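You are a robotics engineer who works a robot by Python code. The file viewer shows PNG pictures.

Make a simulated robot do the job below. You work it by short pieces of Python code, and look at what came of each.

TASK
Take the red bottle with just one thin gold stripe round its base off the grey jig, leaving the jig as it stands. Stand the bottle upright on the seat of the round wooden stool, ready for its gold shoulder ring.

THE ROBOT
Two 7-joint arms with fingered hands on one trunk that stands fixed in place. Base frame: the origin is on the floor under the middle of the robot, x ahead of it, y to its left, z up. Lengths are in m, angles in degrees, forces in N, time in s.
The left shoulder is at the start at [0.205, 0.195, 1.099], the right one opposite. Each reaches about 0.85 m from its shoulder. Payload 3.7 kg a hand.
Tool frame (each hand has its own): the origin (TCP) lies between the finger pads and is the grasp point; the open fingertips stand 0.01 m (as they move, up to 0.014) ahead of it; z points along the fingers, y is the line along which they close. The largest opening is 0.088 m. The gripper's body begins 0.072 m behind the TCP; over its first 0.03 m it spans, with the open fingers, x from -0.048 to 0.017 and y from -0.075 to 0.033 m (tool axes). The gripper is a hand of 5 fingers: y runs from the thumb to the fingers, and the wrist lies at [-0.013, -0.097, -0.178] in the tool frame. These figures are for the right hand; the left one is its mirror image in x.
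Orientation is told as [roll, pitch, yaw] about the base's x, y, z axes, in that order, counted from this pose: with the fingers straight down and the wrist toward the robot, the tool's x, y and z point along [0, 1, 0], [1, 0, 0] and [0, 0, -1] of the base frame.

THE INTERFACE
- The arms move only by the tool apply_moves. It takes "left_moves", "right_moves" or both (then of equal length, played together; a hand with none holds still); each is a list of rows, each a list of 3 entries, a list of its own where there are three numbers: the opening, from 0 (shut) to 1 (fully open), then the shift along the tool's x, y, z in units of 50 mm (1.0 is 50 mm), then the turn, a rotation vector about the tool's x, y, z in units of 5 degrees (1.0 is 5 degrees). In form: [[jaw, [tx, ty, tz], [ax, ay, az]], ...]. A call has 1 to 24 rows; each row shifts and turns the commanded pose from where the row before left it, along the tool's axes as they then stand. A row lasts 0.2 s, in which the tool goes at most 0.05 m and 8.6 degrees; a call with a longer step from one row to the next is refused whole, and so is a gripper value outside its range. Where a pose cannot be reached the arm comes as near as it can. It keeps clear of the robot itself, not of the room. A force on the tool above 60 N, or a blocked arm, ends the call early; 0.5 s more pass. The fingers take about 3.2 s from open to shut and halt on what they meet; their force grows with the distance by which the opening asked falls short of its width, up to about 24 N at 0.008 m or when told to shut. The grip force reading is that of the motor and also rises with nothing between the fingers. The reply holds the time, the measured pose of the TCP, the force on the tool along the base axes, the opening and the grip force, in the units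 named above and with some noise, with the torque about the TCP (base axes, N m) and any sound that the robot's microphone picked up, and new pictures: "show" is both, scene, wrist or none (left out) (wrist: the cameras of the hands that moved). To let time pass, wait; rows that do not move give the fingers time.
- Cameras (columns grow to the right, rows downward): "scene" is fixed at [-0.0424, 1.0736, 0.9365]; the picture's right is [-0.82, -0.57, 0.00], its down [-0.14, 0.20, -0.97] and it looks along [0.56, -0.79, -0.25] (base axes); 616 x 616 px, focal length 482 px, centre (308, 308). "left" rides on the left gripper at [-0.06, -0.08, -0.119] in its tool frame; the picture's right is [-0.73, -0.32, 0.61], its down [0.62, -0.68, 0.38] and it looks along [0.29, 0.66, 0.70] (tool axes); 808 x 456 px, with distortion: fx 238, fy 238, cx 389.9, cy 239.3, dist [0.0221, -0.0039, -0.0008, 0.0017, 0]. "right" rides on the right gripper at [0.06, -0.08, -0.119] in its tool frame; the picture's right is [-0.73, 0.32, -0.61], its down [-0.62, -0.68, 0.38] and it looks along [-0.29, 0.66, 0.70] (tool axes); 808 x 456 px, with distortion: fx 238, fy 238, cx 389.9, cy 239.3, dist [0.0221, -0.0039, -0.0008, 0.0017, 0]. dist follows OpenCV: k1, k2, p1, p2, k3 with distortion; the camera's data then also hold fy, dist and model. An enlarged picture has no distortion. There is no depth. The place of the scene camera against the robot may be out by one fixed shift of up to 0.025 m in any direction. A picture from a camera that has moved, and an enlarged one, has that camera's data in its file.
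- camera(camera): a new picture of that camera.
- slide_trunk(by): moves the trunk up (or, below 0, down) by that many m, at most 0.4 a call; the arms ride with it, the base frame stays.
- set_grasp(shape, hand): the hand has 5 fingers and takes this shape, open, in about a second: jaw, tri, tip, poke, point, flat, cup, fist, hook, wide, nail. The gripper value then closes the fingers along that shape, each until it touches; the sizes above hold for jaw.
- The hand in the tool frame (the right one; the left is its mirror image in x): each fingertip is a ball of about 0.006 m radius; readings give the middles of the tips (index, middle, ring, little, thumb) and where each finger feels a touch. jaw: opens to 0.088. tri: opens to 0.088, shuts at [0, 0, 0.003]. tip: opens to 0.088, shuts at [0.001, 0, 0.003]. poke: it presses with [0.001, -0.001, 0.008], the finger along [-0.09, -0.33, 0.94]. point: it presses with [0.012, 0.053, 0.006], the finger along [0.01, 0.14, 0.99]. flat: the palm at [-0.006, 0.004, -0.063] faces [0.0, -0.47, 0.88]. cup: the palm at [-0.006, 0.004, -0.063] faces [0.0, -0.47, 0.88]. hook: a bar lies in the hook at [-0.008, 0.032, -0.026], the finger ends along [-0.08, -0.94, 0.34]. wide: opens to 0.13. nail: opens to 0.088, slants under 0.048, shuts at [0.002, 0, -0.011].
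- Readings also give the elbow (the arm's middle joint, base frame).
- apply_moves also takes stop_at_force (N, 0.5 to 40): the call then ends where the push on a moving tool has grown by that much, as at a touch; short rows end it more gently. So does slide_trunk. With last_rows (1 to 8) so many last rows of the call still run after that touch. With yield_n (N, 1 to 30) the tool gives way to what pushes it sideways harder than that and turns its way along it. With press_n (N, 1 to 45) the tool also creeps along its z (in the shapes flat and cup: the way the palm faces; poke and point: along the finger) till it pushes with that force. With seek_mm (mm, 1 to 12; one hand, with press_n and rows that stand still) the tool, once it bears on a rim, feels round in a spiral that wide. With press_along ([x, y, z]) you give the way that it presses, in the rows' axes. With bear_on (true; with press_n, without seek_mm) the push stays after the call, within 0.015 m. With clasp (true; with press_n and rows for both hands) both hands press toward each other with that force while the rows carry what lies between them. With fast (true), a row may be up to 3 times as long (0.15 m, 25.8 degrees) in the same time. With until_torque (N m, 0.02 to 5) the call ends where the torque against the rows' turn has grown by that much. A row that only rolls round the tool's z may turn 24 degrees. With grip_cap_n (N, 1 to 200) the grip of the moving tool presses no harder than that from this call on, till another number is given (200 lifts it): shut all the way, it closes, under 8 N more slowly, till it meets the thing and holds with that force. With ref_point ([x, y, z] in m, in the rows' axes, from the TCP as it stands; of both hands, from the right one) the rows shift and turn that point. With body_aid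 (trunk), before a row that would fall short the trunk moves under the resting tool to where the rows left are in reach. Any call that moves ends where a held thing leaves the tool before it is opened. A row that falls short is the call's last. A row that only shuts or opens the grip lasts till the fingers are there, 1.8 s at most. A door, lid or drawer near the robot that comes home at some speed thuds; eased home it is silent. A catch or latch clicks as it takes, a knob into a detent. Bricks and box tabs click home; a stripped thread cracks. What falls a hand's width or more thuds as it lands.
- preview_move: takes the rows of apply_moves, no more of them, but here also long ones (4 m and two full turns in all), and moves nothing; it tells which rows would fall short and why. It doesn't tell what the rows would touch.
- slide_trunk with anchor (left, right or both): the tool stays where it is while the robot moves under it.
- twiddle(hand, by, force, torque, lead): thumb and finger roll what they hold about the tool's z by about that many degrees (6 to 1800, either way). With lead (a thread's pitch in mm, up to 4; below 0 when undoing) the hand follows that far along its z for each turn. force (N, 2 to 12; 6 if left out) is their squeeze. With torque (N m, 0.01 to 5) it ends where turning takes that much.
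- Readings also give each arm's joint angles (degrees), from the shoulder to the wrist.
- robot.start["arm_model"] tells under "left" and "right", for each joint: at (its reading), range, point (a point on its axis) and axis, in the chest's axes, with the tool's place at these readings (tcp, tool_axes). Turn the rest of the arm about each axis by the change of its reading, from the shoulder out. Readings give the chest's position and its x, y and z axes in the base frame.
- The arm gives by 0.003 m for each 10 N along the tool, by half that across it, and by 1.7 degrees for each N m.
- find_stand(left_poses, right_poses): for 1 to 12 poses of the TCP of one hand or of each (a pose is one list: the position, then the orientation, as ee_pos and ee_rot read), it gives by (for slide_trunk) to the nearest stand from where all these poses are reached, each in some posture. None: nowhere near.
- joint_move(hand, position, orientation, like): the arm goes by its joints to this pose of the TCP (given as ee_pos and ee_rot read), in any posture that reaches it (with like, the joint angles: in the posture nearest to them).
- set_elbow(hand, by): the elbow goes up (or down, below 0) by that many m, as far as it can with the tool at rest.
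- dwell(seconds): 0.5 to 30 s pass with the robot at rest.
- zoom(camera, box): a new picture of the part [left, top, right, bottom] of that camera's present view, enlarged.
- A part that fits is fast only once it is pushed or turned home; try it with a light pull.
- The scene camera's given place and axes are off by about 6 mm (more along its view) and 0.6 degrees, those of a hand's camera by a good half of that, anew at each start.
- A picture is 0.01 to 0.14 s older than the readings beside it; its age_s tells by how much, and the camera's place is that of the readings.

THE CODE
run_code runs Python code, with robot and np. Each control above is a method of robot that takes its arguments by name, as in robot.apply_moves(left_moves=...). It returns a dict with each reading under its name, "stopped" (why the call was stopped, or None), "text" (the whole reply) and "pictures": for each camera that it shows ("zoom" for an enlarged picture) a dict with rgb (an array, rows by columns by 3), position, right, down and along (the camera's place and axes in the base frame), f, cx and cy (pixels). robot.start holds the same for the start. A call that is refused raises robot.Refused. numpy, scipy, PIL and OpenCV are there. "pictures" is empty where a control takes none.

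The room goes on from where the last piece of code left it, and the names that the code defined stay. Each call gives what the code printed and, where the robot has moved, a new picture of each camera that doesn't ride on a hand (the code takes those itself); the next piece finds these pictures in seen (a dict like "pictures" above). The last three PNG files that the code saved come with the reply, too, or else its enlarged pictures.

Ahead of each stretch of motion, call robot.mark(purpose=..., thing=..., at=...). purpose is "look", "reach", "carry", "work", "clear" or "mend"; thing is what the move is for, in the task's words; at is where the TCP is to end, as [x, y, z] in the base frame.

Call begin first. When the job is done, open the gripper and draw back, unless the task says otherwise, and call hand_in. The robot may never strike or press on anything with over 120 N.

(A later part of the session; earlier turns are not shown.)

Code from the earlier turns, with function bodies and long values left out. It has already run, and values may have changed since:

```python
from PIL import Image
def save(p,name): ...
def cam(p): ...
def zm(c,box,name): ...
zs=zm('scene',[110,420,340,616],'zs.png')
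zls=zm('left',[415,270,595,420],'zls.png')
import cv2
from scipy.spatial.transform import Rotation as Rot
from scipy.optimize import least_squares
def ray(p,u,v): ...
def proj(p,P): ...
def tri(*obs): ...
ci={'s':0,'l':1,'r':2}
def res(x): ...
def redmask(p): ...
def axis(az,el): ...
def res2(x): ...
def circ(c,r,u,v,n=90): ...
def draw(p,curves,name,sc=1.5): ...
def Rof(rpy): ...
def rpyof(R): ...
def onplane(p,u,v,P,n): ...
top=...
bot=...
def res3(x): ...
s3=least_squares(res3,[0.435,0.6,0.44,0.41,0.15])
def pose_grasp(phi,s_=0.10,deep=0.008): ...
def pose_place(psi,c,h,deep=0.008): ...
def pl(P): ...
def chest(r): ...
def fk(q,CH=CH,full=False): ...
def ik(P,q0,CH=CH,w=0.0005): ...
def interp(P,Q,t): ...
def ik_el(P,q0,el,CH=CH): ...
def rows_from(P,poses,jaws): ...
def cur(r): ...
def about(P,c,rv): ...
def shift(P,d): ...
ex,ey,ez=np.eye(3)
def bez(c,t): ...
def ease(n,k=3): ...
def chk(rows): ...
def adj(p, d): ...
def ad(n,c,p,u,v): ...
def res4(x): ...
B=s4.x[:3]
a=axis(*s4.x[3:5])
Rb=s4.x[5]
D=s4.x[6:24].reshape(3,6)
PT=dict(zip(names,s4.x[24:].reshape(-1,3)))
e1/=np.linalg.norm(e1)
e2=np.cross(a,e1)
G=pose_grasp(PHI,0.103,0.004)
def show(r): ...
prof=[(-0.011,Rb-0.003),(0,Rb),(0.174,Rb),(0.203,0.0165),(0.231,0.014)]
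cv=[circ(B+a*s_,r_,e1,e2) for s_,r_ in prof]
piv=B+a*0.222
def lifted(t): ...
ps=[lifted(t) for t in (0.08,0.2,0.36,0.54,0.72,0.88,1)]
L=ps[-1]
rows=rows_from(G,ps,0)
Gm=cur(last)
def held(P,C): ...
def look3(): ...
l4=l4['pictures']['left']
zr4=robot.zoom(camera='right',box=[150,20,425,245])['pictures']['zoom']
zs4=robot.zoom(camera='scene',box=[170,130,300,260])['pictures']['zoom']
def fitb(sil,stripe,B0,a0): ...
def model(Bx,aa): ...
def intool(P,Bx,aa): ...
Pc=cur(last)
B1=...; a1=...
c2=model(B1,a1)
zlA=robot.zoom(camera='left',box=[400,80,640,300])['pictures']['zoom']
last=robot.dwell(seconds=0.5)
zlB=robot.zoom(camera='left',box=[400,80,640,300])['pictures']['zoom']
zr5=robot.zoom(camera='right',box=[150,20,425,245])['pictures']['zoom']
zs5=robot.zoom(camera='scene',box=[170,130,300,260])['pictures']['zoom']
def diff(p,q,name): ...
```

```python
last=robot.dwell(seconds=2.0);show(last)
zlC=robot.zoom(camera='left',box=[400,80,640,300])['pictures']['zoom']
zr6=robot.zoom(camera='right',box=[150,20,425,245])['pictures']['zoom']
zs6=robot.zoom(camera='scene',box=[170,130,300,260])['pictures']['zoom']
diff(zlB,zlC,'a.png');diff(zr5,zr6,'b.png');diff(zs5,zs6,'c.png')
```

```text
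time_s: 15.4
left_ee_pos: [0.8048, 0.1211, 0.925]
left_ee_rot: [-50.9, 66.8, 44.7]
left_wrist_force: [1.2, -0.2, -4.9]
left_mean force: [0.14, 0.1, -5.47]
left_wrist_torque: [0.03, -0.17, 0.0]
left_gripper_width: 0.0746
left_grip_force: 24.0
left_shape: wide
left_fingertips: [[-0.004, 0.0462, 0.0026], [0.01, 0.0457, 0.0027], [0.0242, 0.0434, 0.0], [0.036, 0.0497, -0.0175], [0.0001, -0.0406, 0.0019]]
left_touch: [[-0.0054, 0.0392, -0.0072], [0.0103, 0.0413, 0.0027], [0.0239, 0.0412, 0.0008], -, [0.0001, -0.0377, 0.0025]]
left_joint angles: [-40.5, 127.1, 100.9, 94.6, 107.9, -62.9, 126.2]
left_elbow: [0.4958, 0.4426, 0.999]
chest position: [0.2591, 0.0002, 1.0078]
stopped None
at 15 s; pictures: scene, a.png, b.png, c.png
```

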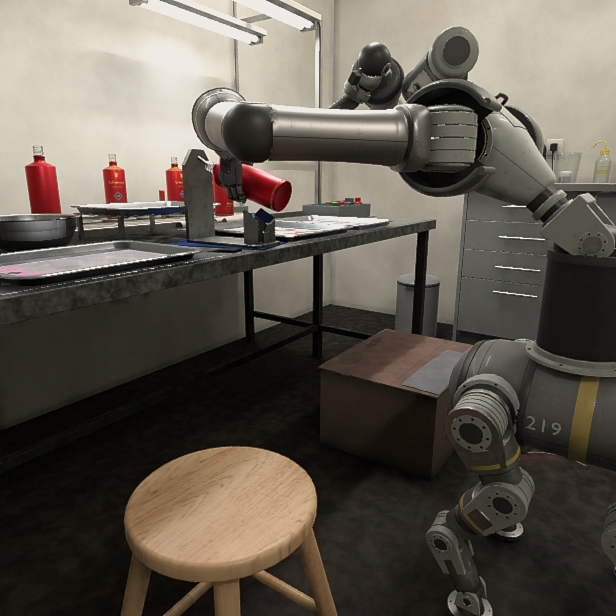

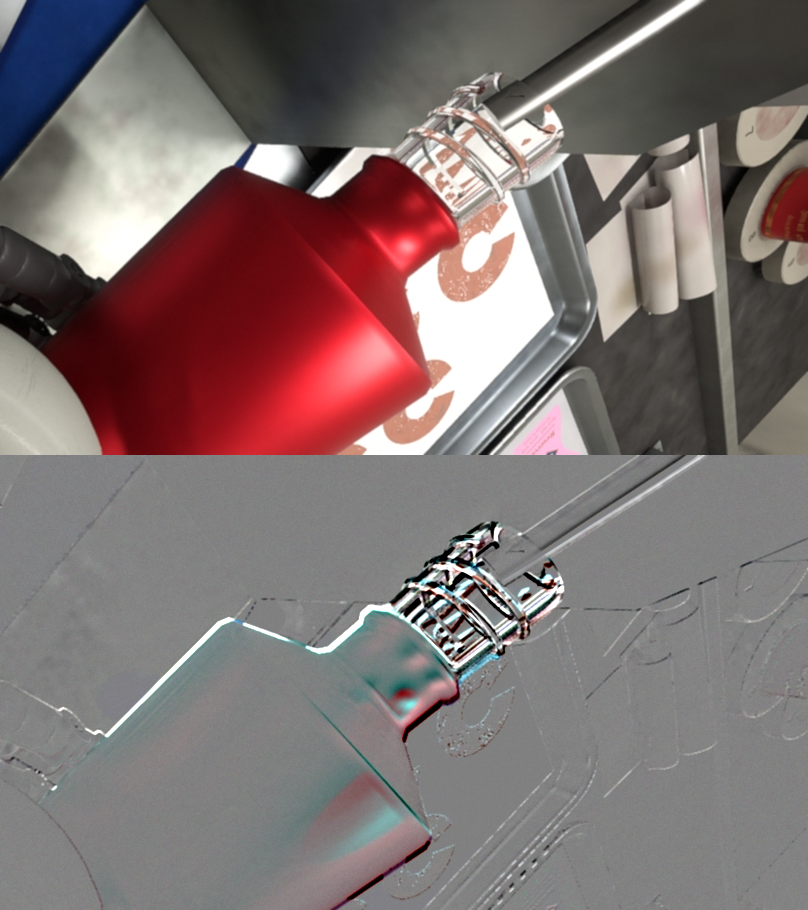

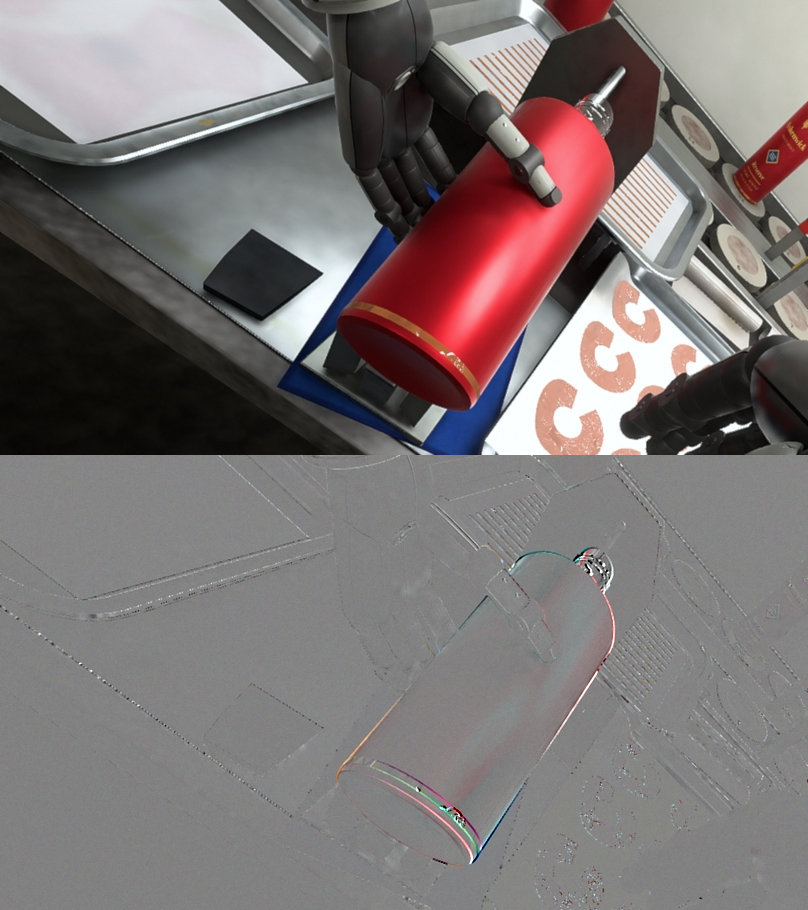

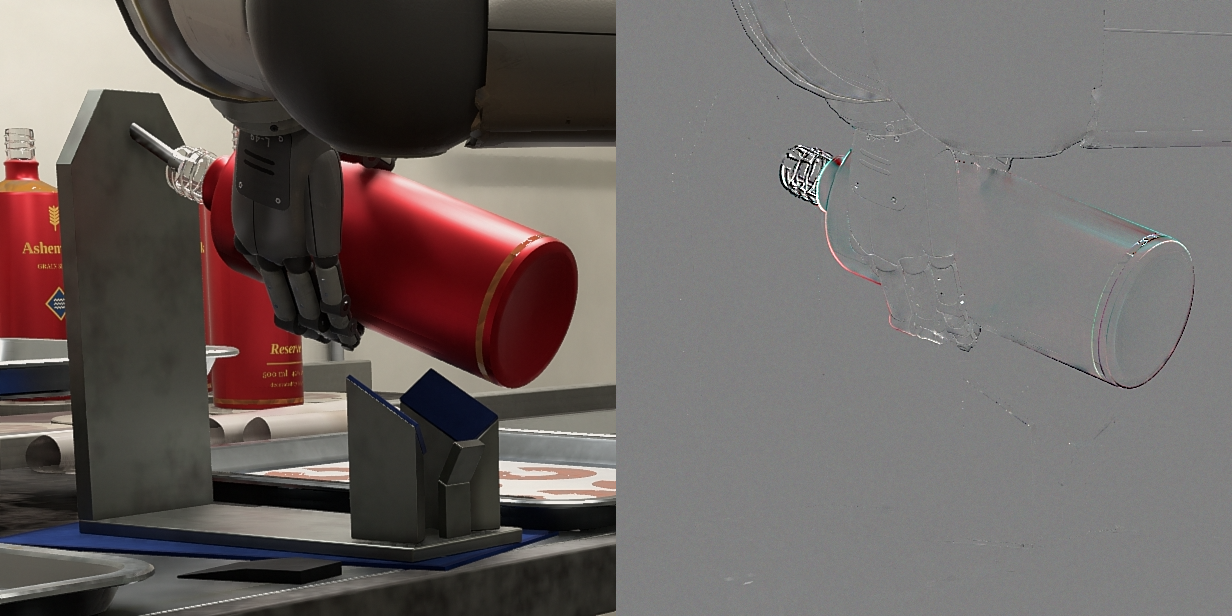

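```python
mouth=B1+a1*0.226
def step2(t):
    P=about(L,mouth,-a1*np.radians(17*t));P=about(P,mouth,e1*np.radians(3*t))
    return shift(P,(-a*0.004+e1*0.004+e2*0.0005)*t)
L2=step2(1);print('tool z',L[1][:,2],L2[1][:,2])
assert L2[1][2,2]>L[1][2,2]
for nm,t in(('little tip',[0.036,0.0497,-0.0175]),('little pip',[0.038,0.04,-0.04]),('ring',[0.024,0.044,0])):
    X=L2[0]+L2[1]@np.array(t);print(nm,np.round([(X-B)@k for k in(a,e1,e2)],4))
rows=rows_from(L,[step2(t) for t in(0.18,0.48,0.8,1)],0);print(chk(rows))
robot.mark(purpose='carry',thing='red bottle: draw it off the pin of the grey jig',at=[round(float(v),3) for v in L2[0]-a*0.02])
last=robot.apply_moves(left_moves=rows);show(last)
zlD=robot.zoom(camera='left',box=[400,80,640,300])['pictures']['zoom']
zr7=robot.zoom(camera='right',box=[150,20,425,245])['pictures']['zoom']
zs7=robot.zoom(camera='scene',box=[170,130,300,260])['pictures']['zoom']
bt,dt=intool(Pc,B1,a1)
def inhand(P): return model(P[0]+P[1]@bt,P[1]@dt)
c2=inhand(cur(last));draw(adj(zlD,D[1]),c2,'a.png');draw(adj(zr7,D[2]),c2,'b.png');draw(adj(zs7,D[0]),c2,'c.png')
```

```text
tool z [ 0.13443339 -0.95966517 -0.24692188] [ 0.04582448 -0.99843347  0.03210489]
little tip [ 0.0555  0.0163 -0.0095]
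little pip [ 0.0557  0.0391 -0.0004]
ring [ 0.0686 -0.0011 -0.0061]
(np.float64(2.268841295921361), np.float64(5.473565960506192))
time_s: 17.4
left_ee_pos: [0.8002, 0.1241, 0.9282]
left_ee_rot: [-95.1, 74.3, -2.2]
left_wrist_force: [0.5, 0.9, -5.4]
left_wrist_torque: [0.04, -0.16, 0.01]
left_gripper_width: 0.0745
left_grip_force: 24.3
left_shape: wide
left_fingertips: [[-0.004, 0.0462, 0.0026], [0.01, 0.0457, 0.0027], [0.0227, 0.044, -0.0004], [0.036, 0.0497, -0.0175], [0.0001, -0.0406, 0.0019]]
left_touch: [[-0.0051, 0.0385, -0.0083], [0.0095, 0.0405, 0.003], [0.0233, 0.0407, 0.0011], -, [0.0001, -0.0383, 0.0021]]
left_joint angles: [-49.2, 125.1, 106.6, 90.8, 124.8, -58.3, 111.2]
left_elbow: [0.4858, 0.4533, 0.9706]
left joints allow a turn about the tool's z of: [60.0, -70.0]
chest position: [0.259, 0.0002, 1.0078]
stopped None
stripe c [0.1076 0.0005 0.0116] axis [-0.998 -0.001 -0.06 ] at x=0 [0.     0.0004 0.0052]
at 17 s; pictures: scene, a.png, b.png, c.png
```

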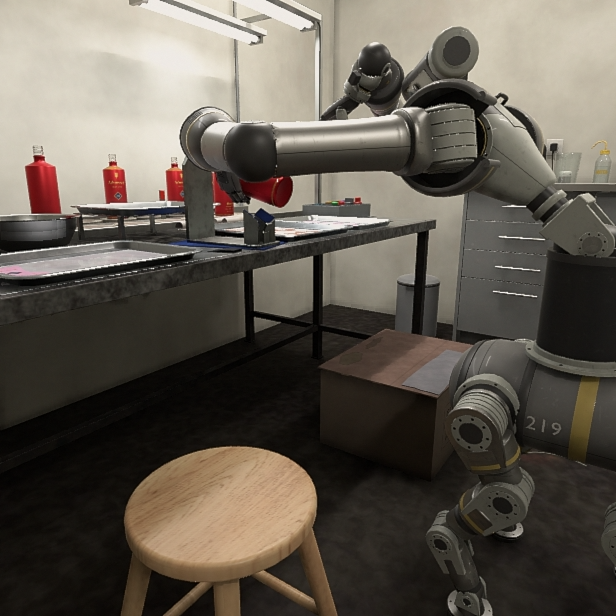

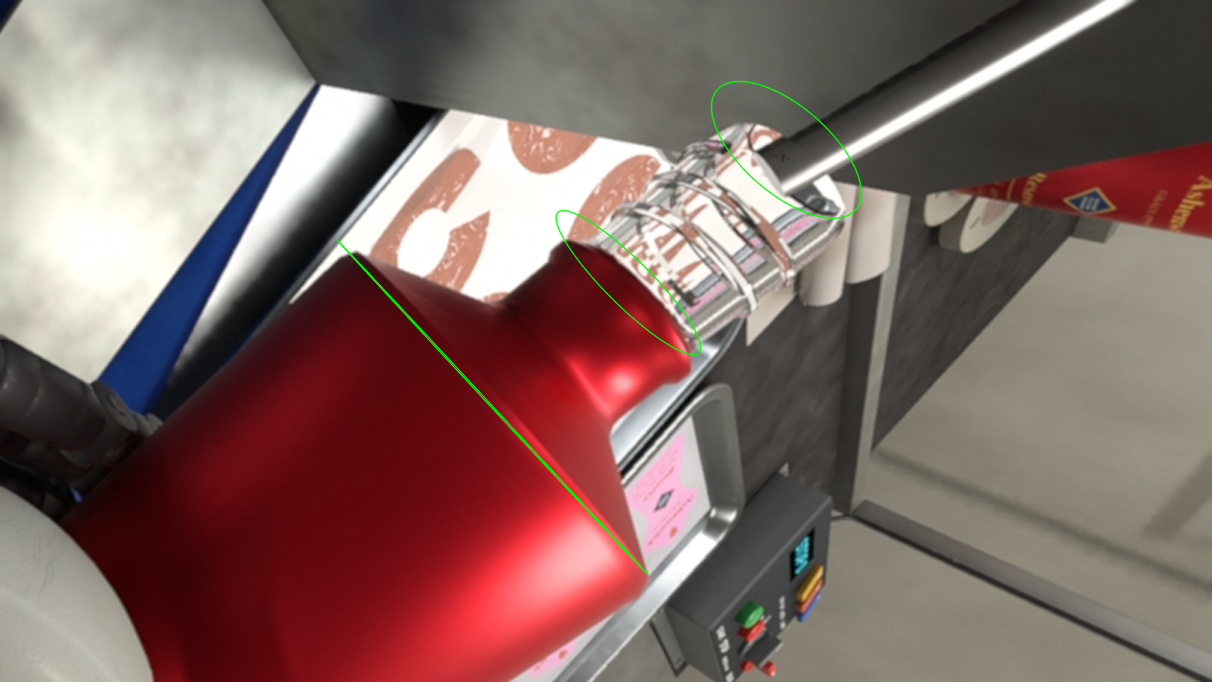

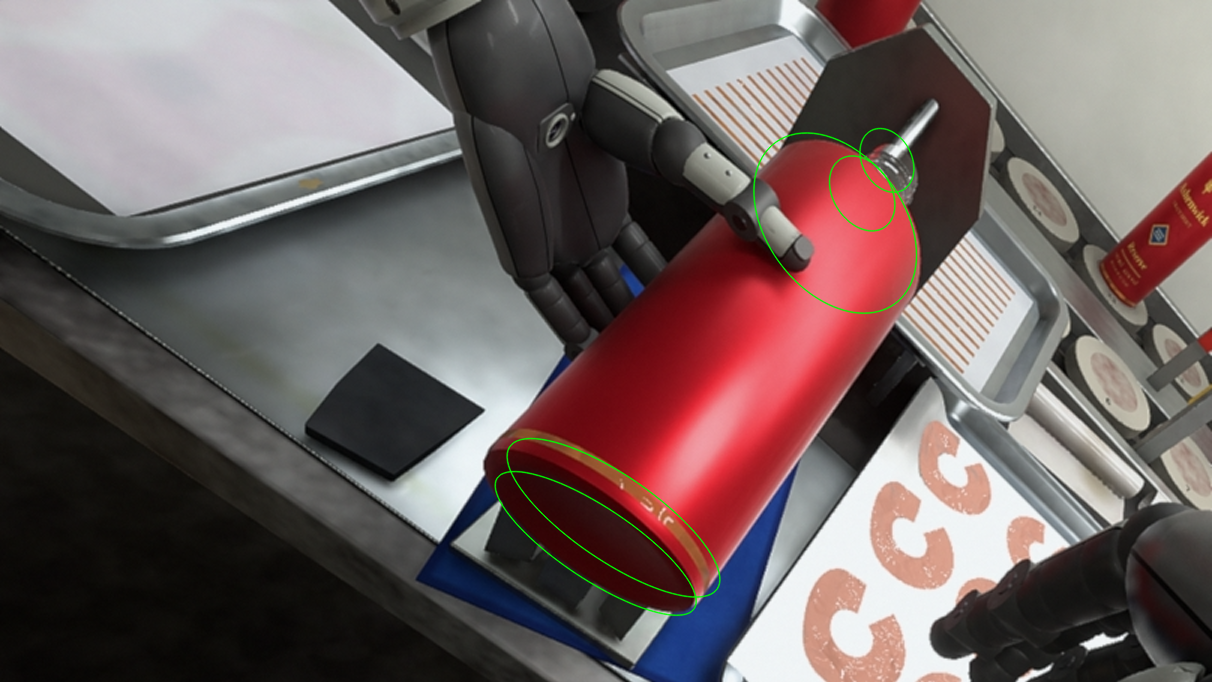

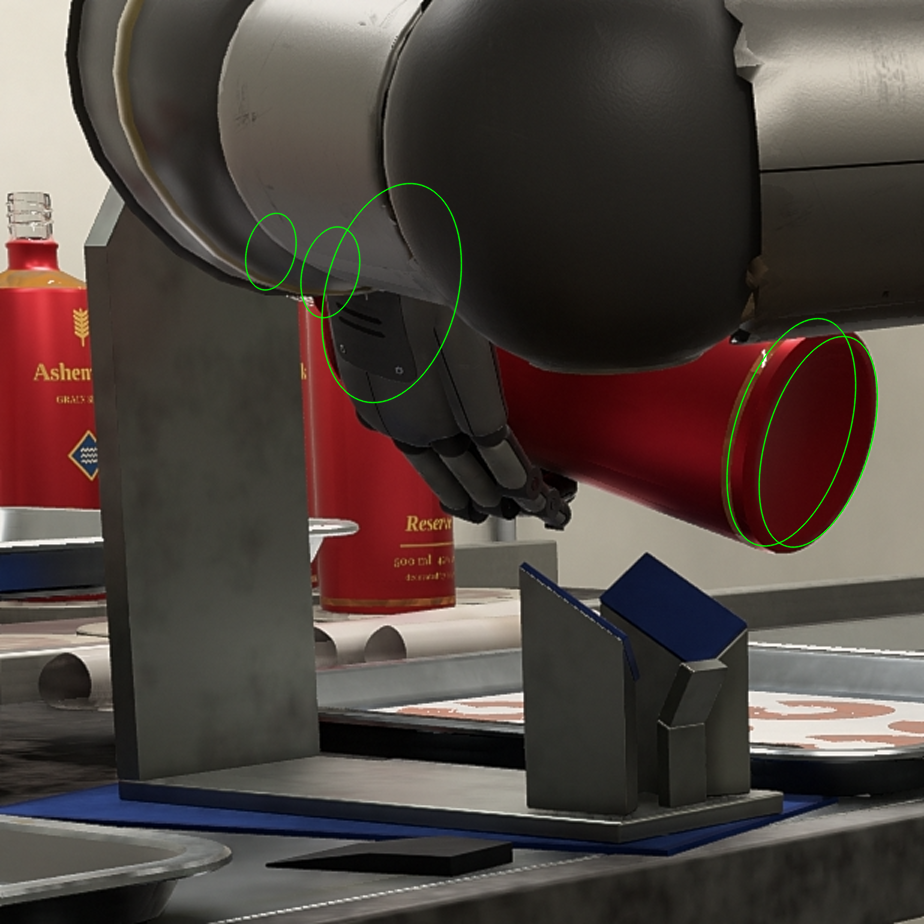

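```python
from scipy.ndimage import map_coordinates
def sil_pts(c,p,Bx,aa,ss,w=12):
    q=adj(p,D[ci[c]]);im=p['rgb'].astype(float);red=(im[...,0]-im[...,1])/(im[...,0]+im[...,1]+25)
    v=q['position']-Bx;v-=aa*(v@aa);d=np.linalg.norm(v);v/=d;u=np.cross(aa,v);out=[]
    for sg,sl in zip((1,-1),ss):
        n=v*Rb/d+sg*u*np.sqrt(1-(Rb/d)**2)
        for s_ in sl:
            X=Bx+aa*s_+n*Rb;uv,uv2,uv3=proj(q,[X,X+aa*0.002,X+n*0.002]);t=uv2-uv;t/=np.linalg.norm(t);nn=np.array([t[1],-t[0]]);nn*=np.sign(nn@(uv3-uv))
            k=np.arange(-w,w,0.25);S=uv+np.outer(k,nn)
            if S.min()<1 or S[:,0].max()>im.shape[1]-2 or S[:,1].max()>im.shape[0]-2: continue
            r=map_coordinates(red,[S[:,1],S[:,0]],order=1)
            if r[0]<0.25 or r[-1]>0.1: continue
            i=np.where(r>0.17)[0][-1];out.append(tuple(S[i]*1.5))
    return (c,p,out)
def showpts(S,name):
    im=cv2.resize(S[1]['rgb'],None,fx=1.5,fy=1.5)
    for u,v in S[2]: cv2.circle(im,(int(u),int(v)),3,(0,255,0),1)
    Image.fromarray(im).save(name)
sa=np.linspace(0.01,0.165,14);sb=np.linspace(0.11,0.165,8)
for nm,P,zr_,zl_ in(('A',Pc,zr4,zlA),('B',Pc,zr5,zlB),('C',Pc,zr6,zlC),('D',cur(last),zr7,zlD)):
    Bx,aa=P[0]+P[1]@bt,P[1]@dt
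    S=[sil_pts('r',zr_,Bx,aa,(sa,sa)),sil_pts('l',zl_,Bx,aa,(sb,sb),20)]
    st=[('r',zr_,[(580,463),(640,497),(700,550)] if nm!='D' else [(560,435),(630,474),(690,528)])]
    Bx,aa=fitb(S,st,Bx,aa);print(nm,[len(s_[2]) for s_ in S]);b_,d_=intool(P,Bx,aa)
print('mouth',[(Bx+aa*0.229-B)@k for k in(a,e1,e2)])
showpts(S[0],'a.png');showpts(S[1],'b.png')
ZS=adj(zs,D[0]);ZLS=adj(zls,D[1])
top=[(ZS,top[0][1]),(ZLS,top[1][1])];bot=[(ZS,bot[0][1]),(ZLS,bot[1][1])]
s3=least_squares(res3,s3.x);print(s3.x)
```

```text
cost 66.79191345369827
A [26, 8]
stripe c [0.1058 0.0028 0.0113] axis [-0.998 -0.015 -0.055] at x=0 [0.     0.0012 0.0055]
cost 115.73983617004887
B [26, 9]
stripe c [0.1044 0.0051 0.0118] axis [-0.998 -0.027 -0.058] at x=0 [0.     0.0022 0.0058]
cost 70.06792857010934
C [26, 9]
stripe c [0.1047 0.0047 0.0113] axis [-0.998 -0.03  -0.051] at x=0 [0.     0.0015 0.0059]
cost 26.506720619163012
D [22, 10]
stripe c [0.1053 0.002  0.0077] axis [-1.    -0.018 -0.02 ] at x=0 [0.     0.0001 0.0056]
mouth [np.float64(0.22389532567254872), np.float64(-0.004988486968592218), np.float64(0.0061795351874637)]
[0.43877552 0.60052008 0.44326206 0.42192803 0.14626963]
at 17 s; pictures: a.png, b.png
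```

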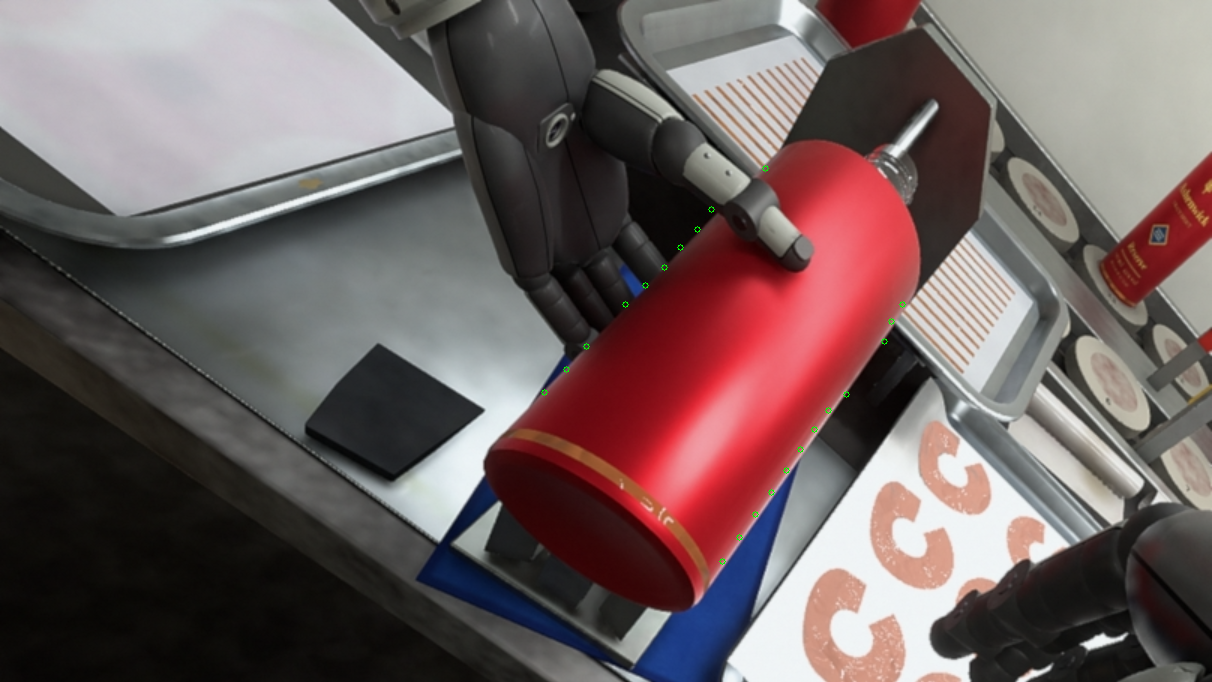

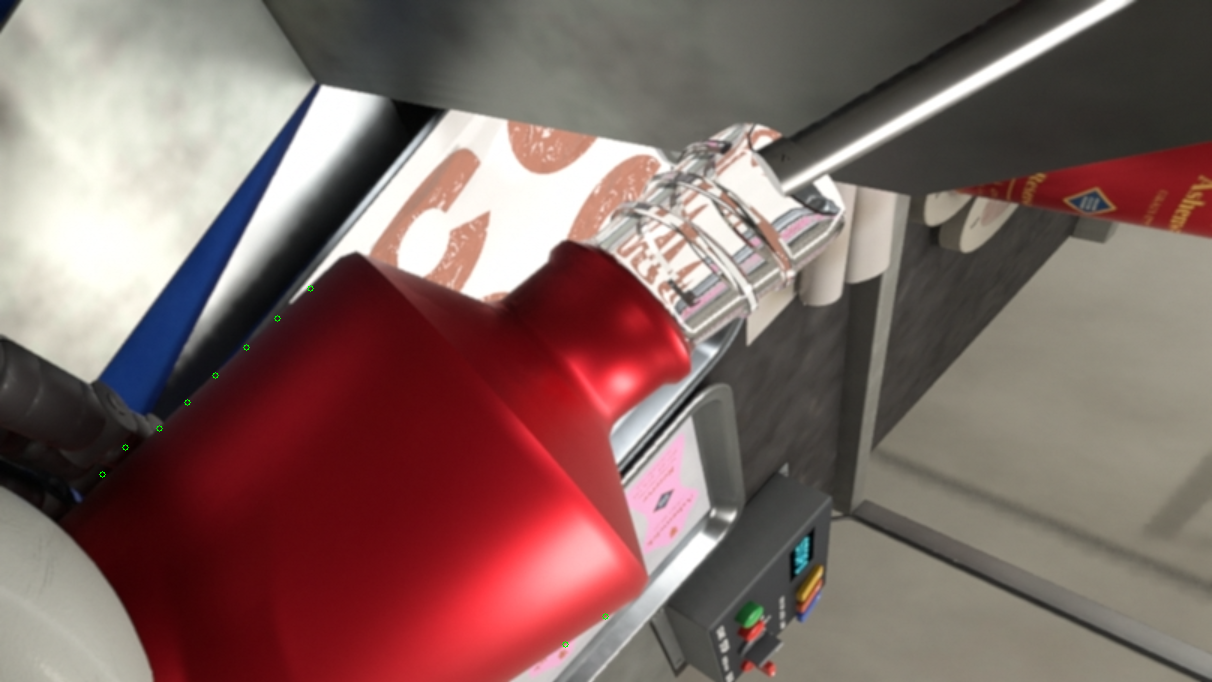

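```python
bt,dt=np.array([0.108,0.001,0.0077]),np.array([-1,-0.008,-0.02]);dt/=np.linalg.norm(dt)
def ori(psi,el,up=0):
    R=pose_place(psi,[0,0],0)[1]
    R=Rot.from_rotvec(-R[:,1]*np.radians(up)).as_matrix()@R
    return R@Rot.from_rotvec([0,0,-np.radians(90-el)]).as_matrix()
print(np.degrees(Rot.from_matrix(ori(-87.4,14.4,1.8).T@L2[1]).magnitude()),ori(-60,50,5)[:,2])
dout=-a+0.1*e2+0.08*e1
O=shift(L2,dout*0.026);M=(np.array([0.715,0.335,0.955]),ori(-66,58,4))
ps1=[shift(L2,dout*d) for d in(0.004,0.010,0.018,0.026)]
v=np.array([1,1.3,1.6,1.7,1.7,1.7,1.6,1.4,1.0,0.5]);ts=np.cumsum(v)/v.sum()
w=np.array([0.2,0.7,1.2,1.6,1.8,1.8,1.8,1.7,1.2,0.6]);ws=np.cumsum(w)/w.sum()
ps1+=[(bez([O[0],O[0]+[-0.03,0.005,0.005],M[0]+[0.03,-0.11,0.005],M[0]],t),interp(O,M,u)[1]) for t,u in zip(ts,ws)]
SC=np.array([0.435,0.595,0.447])
Rf=ori(-25,90);Hov=(SC+[0,0,0.119+0.04]-Rf[:,2]*0.007,Rf)
ps2=[(bez([M[0],M[0]+[-0.07,0.14,0],Hov[0]+[0.04,0,0.30],Hov[0]],t),interp(M,Hov,t)[1]) for t in ease(20,4)]
rows1=rows_from(L2,ps1,0);rows2=rows_from(M,ps2,0);print(chk(rows1),chk(rows2))
for P in ps1+ps2:
    C=np.vstack(inhand(P));i=C[:,2].argmin();lo=C[C[:,2]<0.80];print(np.round(P[0],3),'low',np.round(C[i],3),'maxx',C[:,0].max().round(3),'maxx below bench',lo[:,0].max().round(3) if len(lo) else None)
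pv=robot.preview_move(left_moves=rows_from(L2,ps1[1::2]+ps2[1::2]+[shift(Hov,[0,0,-0.055])],0));print(pv['text'])
```

```text
0.9948649031405833 [ 0.49809735 -0.86272992  0.08715574]
(np.float64(34.85052488707278), np.float64(6.922397109336406)) (np.float64(44.957385111009366), np.float64(3.0943714200731436))
[0.796 0.126 0.926] low [0.691 0.113 0.859] maxx 0.918 maxx below bench None
[0.79  0.126 0.924] low [0.686 0.114 0.856] maxx 0.912 maxx below bench None
[0.782 0.126 0.921] low [0.678 0.114 0.853] maxx 0.905 maxx below bench None
[0.775 0.126 0.918] low [0.671 0.114 0.85 ] maxx 0.897 maxx below bench None
[0.769 0.129 0.919] low [0.666 0.116 0.85 ] maxx 0.891 maxx below bench None
[0.762 0.136 0.923] low [0.662 0.12  0.85 ] maxx 0.883 maxx below bench None
[0.755 0.151 0.928] low [0.661 0.133 0.848] maxx 0.874 maxx below bench None
[0.749 0.173 0.935] low [0.664 0.152 0.846] maxx 0.863 maxx below bench None
[0.743 0.201 0.942] low [0.669 0.177 0.845] maxx 0.851 maxx below bench None
[0.737 0.233 0.949] low [0.676 0.207 0.843] maxx 0.837 maxx below bench None
[0.731 0.267 0.953] low [0.681 0.241 0.842] maxx 0.822 maxx below bench None
[0.724 0.299 0.955] low [0.687 0.275 0.839] maxx 0.805 maxx below bench None
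[0.718 0.323 0.955] low [0.69  0.299 0.836] maxx 0.792 maxx below bench None
[0.715 0.335 0.955] low [0.69  0.313 0.835] maxx 0.785 maxx below bench None
[0.712 0.341 0.955] low [0.688 0.319 0.835] maxx 0.781 maxx below bench None
[0.705 0.353 0.955] low [0.684 0.332 0.834] maxx 0.772 maxx below bench None
[0.694 0.372 0.954] low [0.675 0.352 0.832] maxx 0.759 maxx below bench None
[0.678 0.395 0.951] low [0.663 0.377 0.829] maxx 0.742 maxx below bench None
[0.66  0.418 0.947] low [0.649 0.403 0.824] maxx 0.723 maxx below bench None
[0.642 0.441 0.941] low [0.634 0.427 0.817] maxx 0.703 maxx below bench None
[0.622 0.462 0.933] low [0.618 0.451 0.809] maxx 0.682 maxx below bench None
[0.602 0.482 0.922] low [0.602 0.473 0.798] maxx 0.66 maxx below bench 0.61
[0.581 0.501 0.909] low [0.583 0.496 0.784] maxx 0.638 maxx below bench 0.599
[0.561 0.519 0.893] low [0.567 0.516 0.768] maxx 0.616 maxx below bench 0.582
[0.54  0.535 0.874] low [0.549 0.537 0.749] maxx 0.594 maxx below bench 0.566
[0.521 0.55  0.851] low [0.533 0.554 0.727] maxx 0.573 maxx below bench 0.549
[0.502 0.563 0.825] low [0.516 0.571 0.701] maxx 0.553 maxx below bench 0.534
[0.485 0.574 0.795] low [0.5   0.587 0.672] maxx 0.534 maxx below bench 0.519
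[0.469 0.583 0.761] low [0.485 0.6   0.639] maxx 0.517 maxx below bench 0.506
[0.454 0.59  0.723] low [0.472 0.612 0.601] maxx 0.501 maxx below bench 0.501
[0.442 0.595 0.68 ] low [0.456 0.623 0.559] maxx 0.487 maxx below bench 0.487
[0.435 0.597 0.644] low [0.432 0.628 0.524] maxx 0.48 maxx below bench 0.48
[0.431 0.598 0.619] low [0.404 0.61  0.499] maxx 0.477 maxx below bench 0.477
[0.429 0.598 0.606] low [0.4   0.599 0.486] maxx 0.476 maxx below bench 0.476
every row is in reach
left fingertips at the last pose, as now bent (base frame): [[0.453, 0.638, 0.556], [0.452, 0.637, 0.542], [0.449, 0.638, 0.529], [0.436, 0.649, 0.516], [0.415, 0.56, 0.551]]
at 17 s; pictures: scene
```

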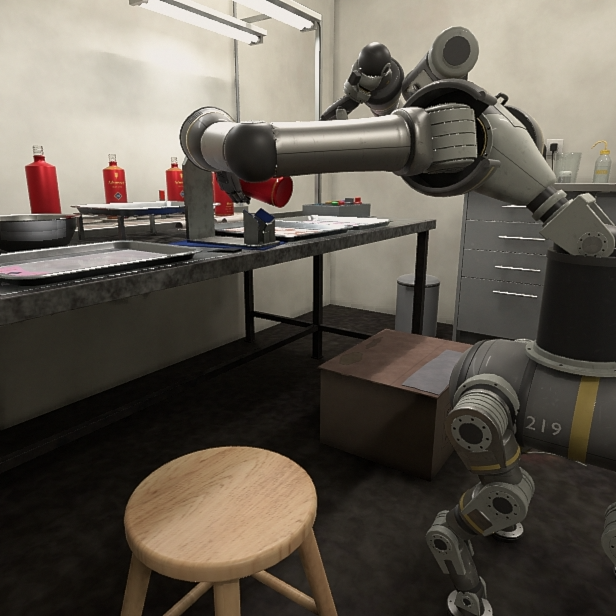

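```python
M=(np.array([0.725,0.335,0.955]),ori(-66,58,4))
ps1=ps1[:4]+[(bez([O[0],O[0]+[-0.028,0.003,0.03],M[0]+[0.025,-0.11,0.01],M[0]],t),interp(O,M,u)[1]) for t,u in zip(ts,ws)]
crad=np.array([B+a*s_+e1*sg*l+e2*(l-0.057) for s_ in np.linspace(0,0.047,12) for sg in(1,-1) for l in np.linspace(0.016,0.038,6)]+[PT['sTL'],PT['sTR']])
hp=np.array(last['left_fingertips']+[[0.038,0.043,-0.04],[0.024,0.043,-0.03],[0.01,0.043,-0.03],[0.036,0.027,-0.07]])
cl=[]
for P in ps1:
    H=P[0]+hp@P[1].T;Bx=P[0]+P[1]@bt;aa=P[1]@dt
    cl.append((round(np.linalg.norm(H[:,None]-crad[None],axis=2).min()-0.008,3),round(np.linalg.norm(np.cross(crad-Bx,aa),axis=1).min()-Rb,3)))
print(np.array(cl).T)
rows1=rows_from(L2,ps1,0);print(chk(rows1))
assert np.min(cl)>0.005
robot.mark(purpose='carry',thing='red bottle: off the grey jig, to the seat of the round wooden stool',at=[0.429,0.598,0.566])
last=robot.apply_moves(left_moves=rows1);show(last)
zlE=robot.zoom(camera='left',box=[400,80,640,300])['pictures']['zoom']
r8=robot.camera(camera='right')['pictures']['right']
l8=robot.camera(camera='left')['pictures']['left']
c2=inhand(cur(last));draw(adj(zlE,D[1]),c2,'a.png');draw(adj(r8,D[2]),c2,'b.png');draw(adj(l8,D[1]),c2,'c.png')
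```

```text
[[0.009 0.009 0.009 0.009 0.014 0.022 0.027 0.038 0.056 0.083 0.115 0.147
  0.17  0.183]
 [0.029 0.029 0.028 0.028 0.036 0.041 0.045 0.049 0.049 0.054 0.066 0.082
  0.098 0.107]]
(np.float64(34.580082620508044), np.float64(6.922397109336406))
time_s: 20.6
left_ee_pos: [0.7246, 0.3348, 0.9559]
left_ee_rot: [-94.6, 31.7, 21.5]
left_wrist_force: [0.2, -0.7, -5.7]
left_wrist_torque: [0.1, -0.04, 0.03]
left_gripper_width: 0.0755
left_grip_force: 24.0
left_shape: wide
left_fingertips: [[-0.004, 0.0462, 0.0026], [0.0099, 0.0441, 0.0045], [0.0238, 0.043, -0.0005], [0.036, 0.0497, -0.0175], [0.0014, -0.0425, 0.0021]]
left_touch: [[-0.0047, 0.0374, -0.0078], [0.0097, 0.0404, 0.0041], [0.0237, 0.0401, 0.0012], -, [0.0005, -0.0393, 0.0005]]
left_joint angles: [-46.0, 84.2, 94.0, 113.7, 139.3, -20.6, 66.7]
left_elbow: [0.2659, 0.5301, 0.9958]
left joints allow a turn about the tool's z of: [0.0, -130.0]
chest position: [0.2593, 0.0004, 1.0074]
stopped None
at 21 s; pictures: scene, a.png, b.png, c.png
```

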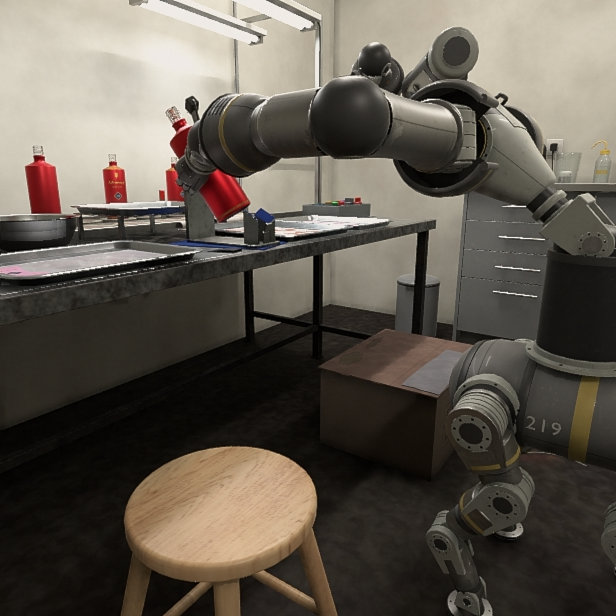

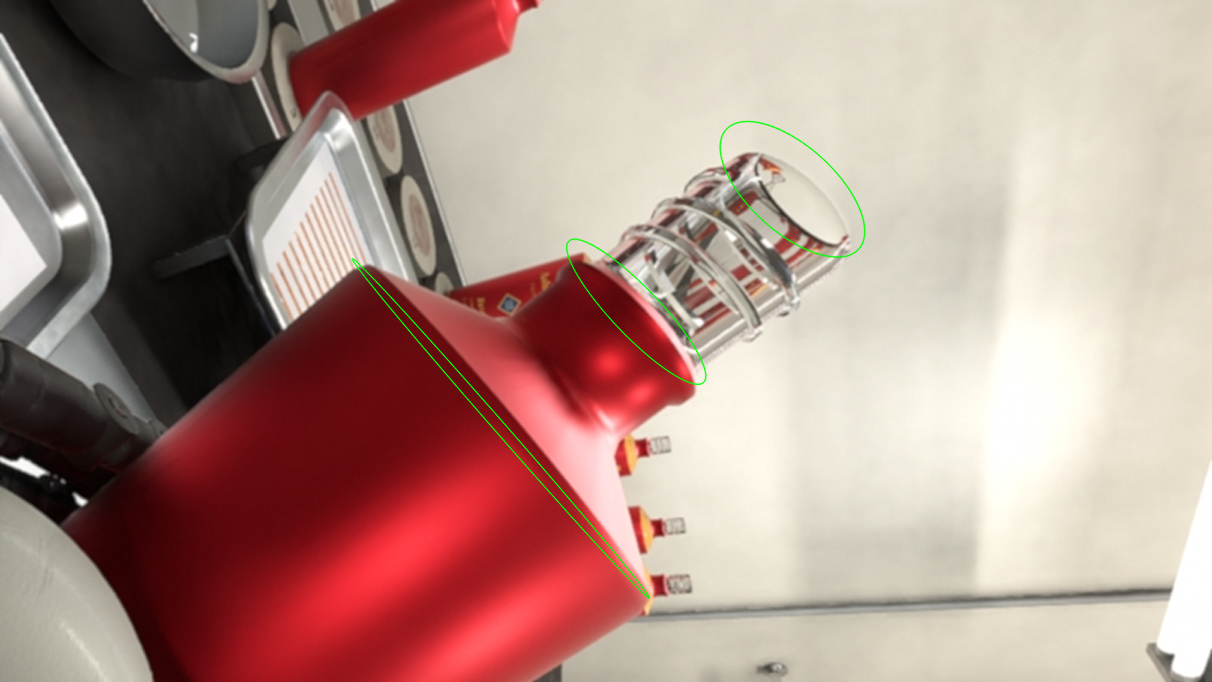

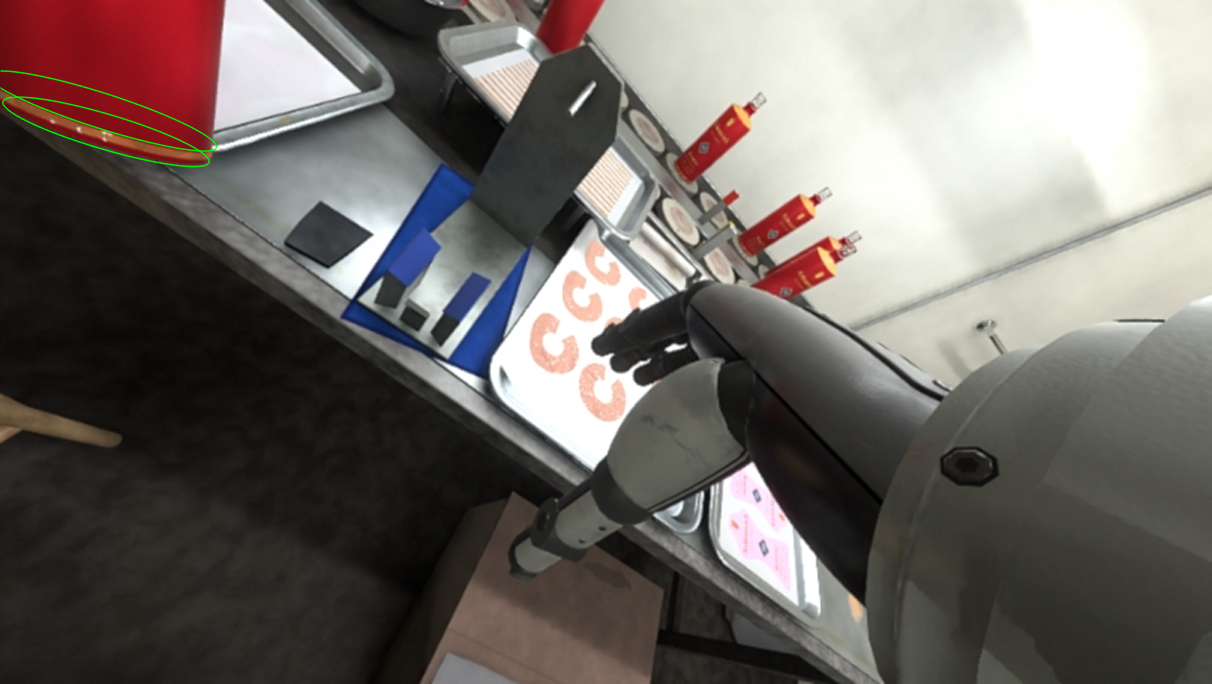

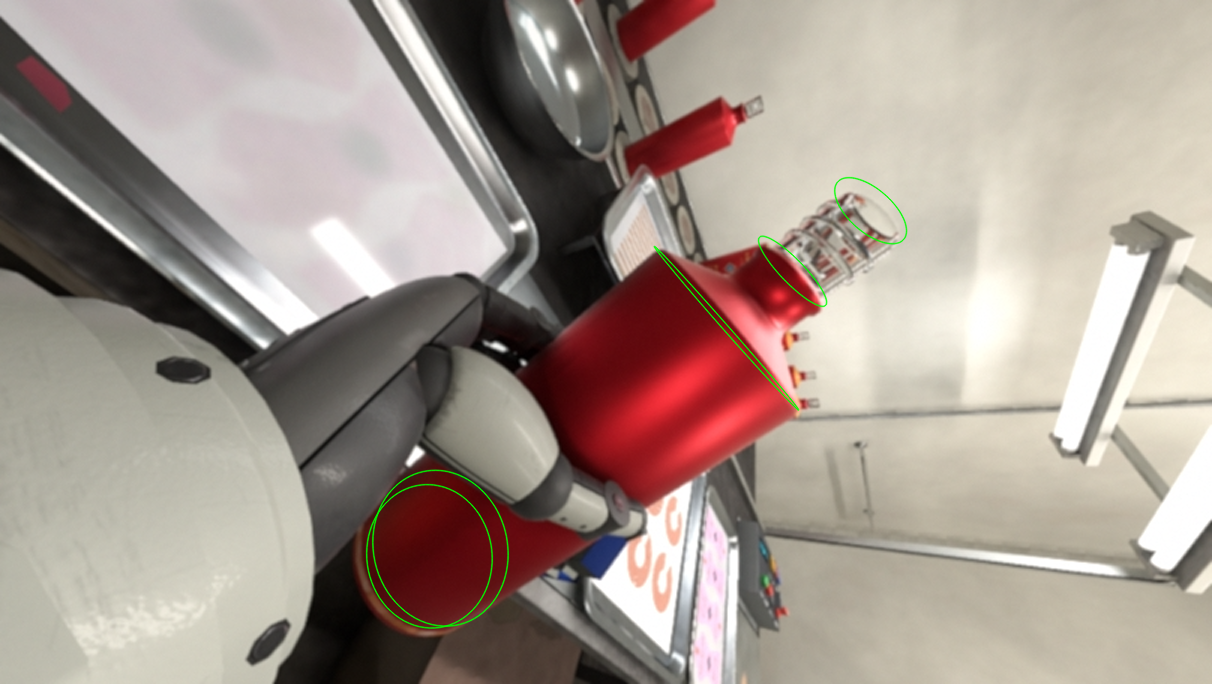

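```python
Hov=(SC+[0,0,0.119+0.035]-Rf[:,2]*0.006,Rf)
ps2=[(bez([M[0],M[0]+[-0.08,0.14,0],Hov[0]+[0.04,0,0.26],Hov[0]],t),interp(M,Hov,t)[1]) for t in ease(21,5)]
rows2=rows_from(M,ps2,0);print(chk(rows2))
pv=robot.preview_move(left_moves=rows_from(M,ps2+[shift(Hov,[0,0,-0.055])],0));print(pv['text'])
assert 'every row' in pv['text']
robot.mark(purpose='carry',thing='red bottle: to the seat of the round wooden stool',at=[0.429,0.598,0.566])
last=robot.apply_moves(left_moves=rows2);show(last)
zlF=robot.zoom(camera='left',box=[400,80,640,300])['pictures']['zoom']
zs9=robot.zoom(camera='scene',box=[100,330,386,616])['pictures']['zoom']
l9=robot.camera(camera='left')['pictures']['left']
c2=inhand(cur(last));st_=[circ(np.r_[s3.x[:2],s3.x[2]],s3.x[4],ex,ey)]
draw(adj(zlF,D[1]),c2,'a.png');draw(adj(zs9,D[0]),c2+st_,'b.png');draw(adj(l9,D[1]),c2+st_,'c.png')
```

```text
(np.float64(40.239134822792685), np.float64(3.094371420073144))
every row is in reach
left fingertips at the last pose, as now bent (base frame): [[0.453, 0.638, 0.551], [0.453, 0.636, 0.537], [0.449, 0.637, 0.523], [0.436, 0.65, 0.511], [0.415, 0.559, 0.546]]
time_s: 25.4
left_ee_pos: [0.4298, 0.5969, 0.6021]
left_ee_rot: [-90.0, -0.2, 64.7]
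left_wrist_force: [0.5, 0.2, -5.2]
left_wrist_torque: [0.01, 0.03, -0.03]
left_gripper_width: 0.0747
left_grip_force: 24.0
left_shape: wide
left_fingertips: [[-0.0038, 0.0444, 0.0043], [0.0102, 0.0428, 0.0039], [0.0239, 0.0429, 0.0009], [0.036, 0.0497, -0.0175], [-0.0001, -0.0431, 0.0019]]
left_touch: [[-0.0042, 0.0369, -0.0089], [0.0093, 0.0399, 0.0043], [0.024, 0.0393, 0.0015], -, [-0.0002, -0.0399, 0.0014]]
left_joint angles: [20.2, 17.7, 58.3, 68.4, 139.7, -57.4, -23.9]
left_elbow: [0.1361, 0.3201, 0.7172]
left joints allow a turn about the tool's z of: [50.0, -150.0]
chest position: [0.259, 0.0005, 1.0075]
stopped None
at 25 s; pictures: scene, a.png, b.png, c.png
```

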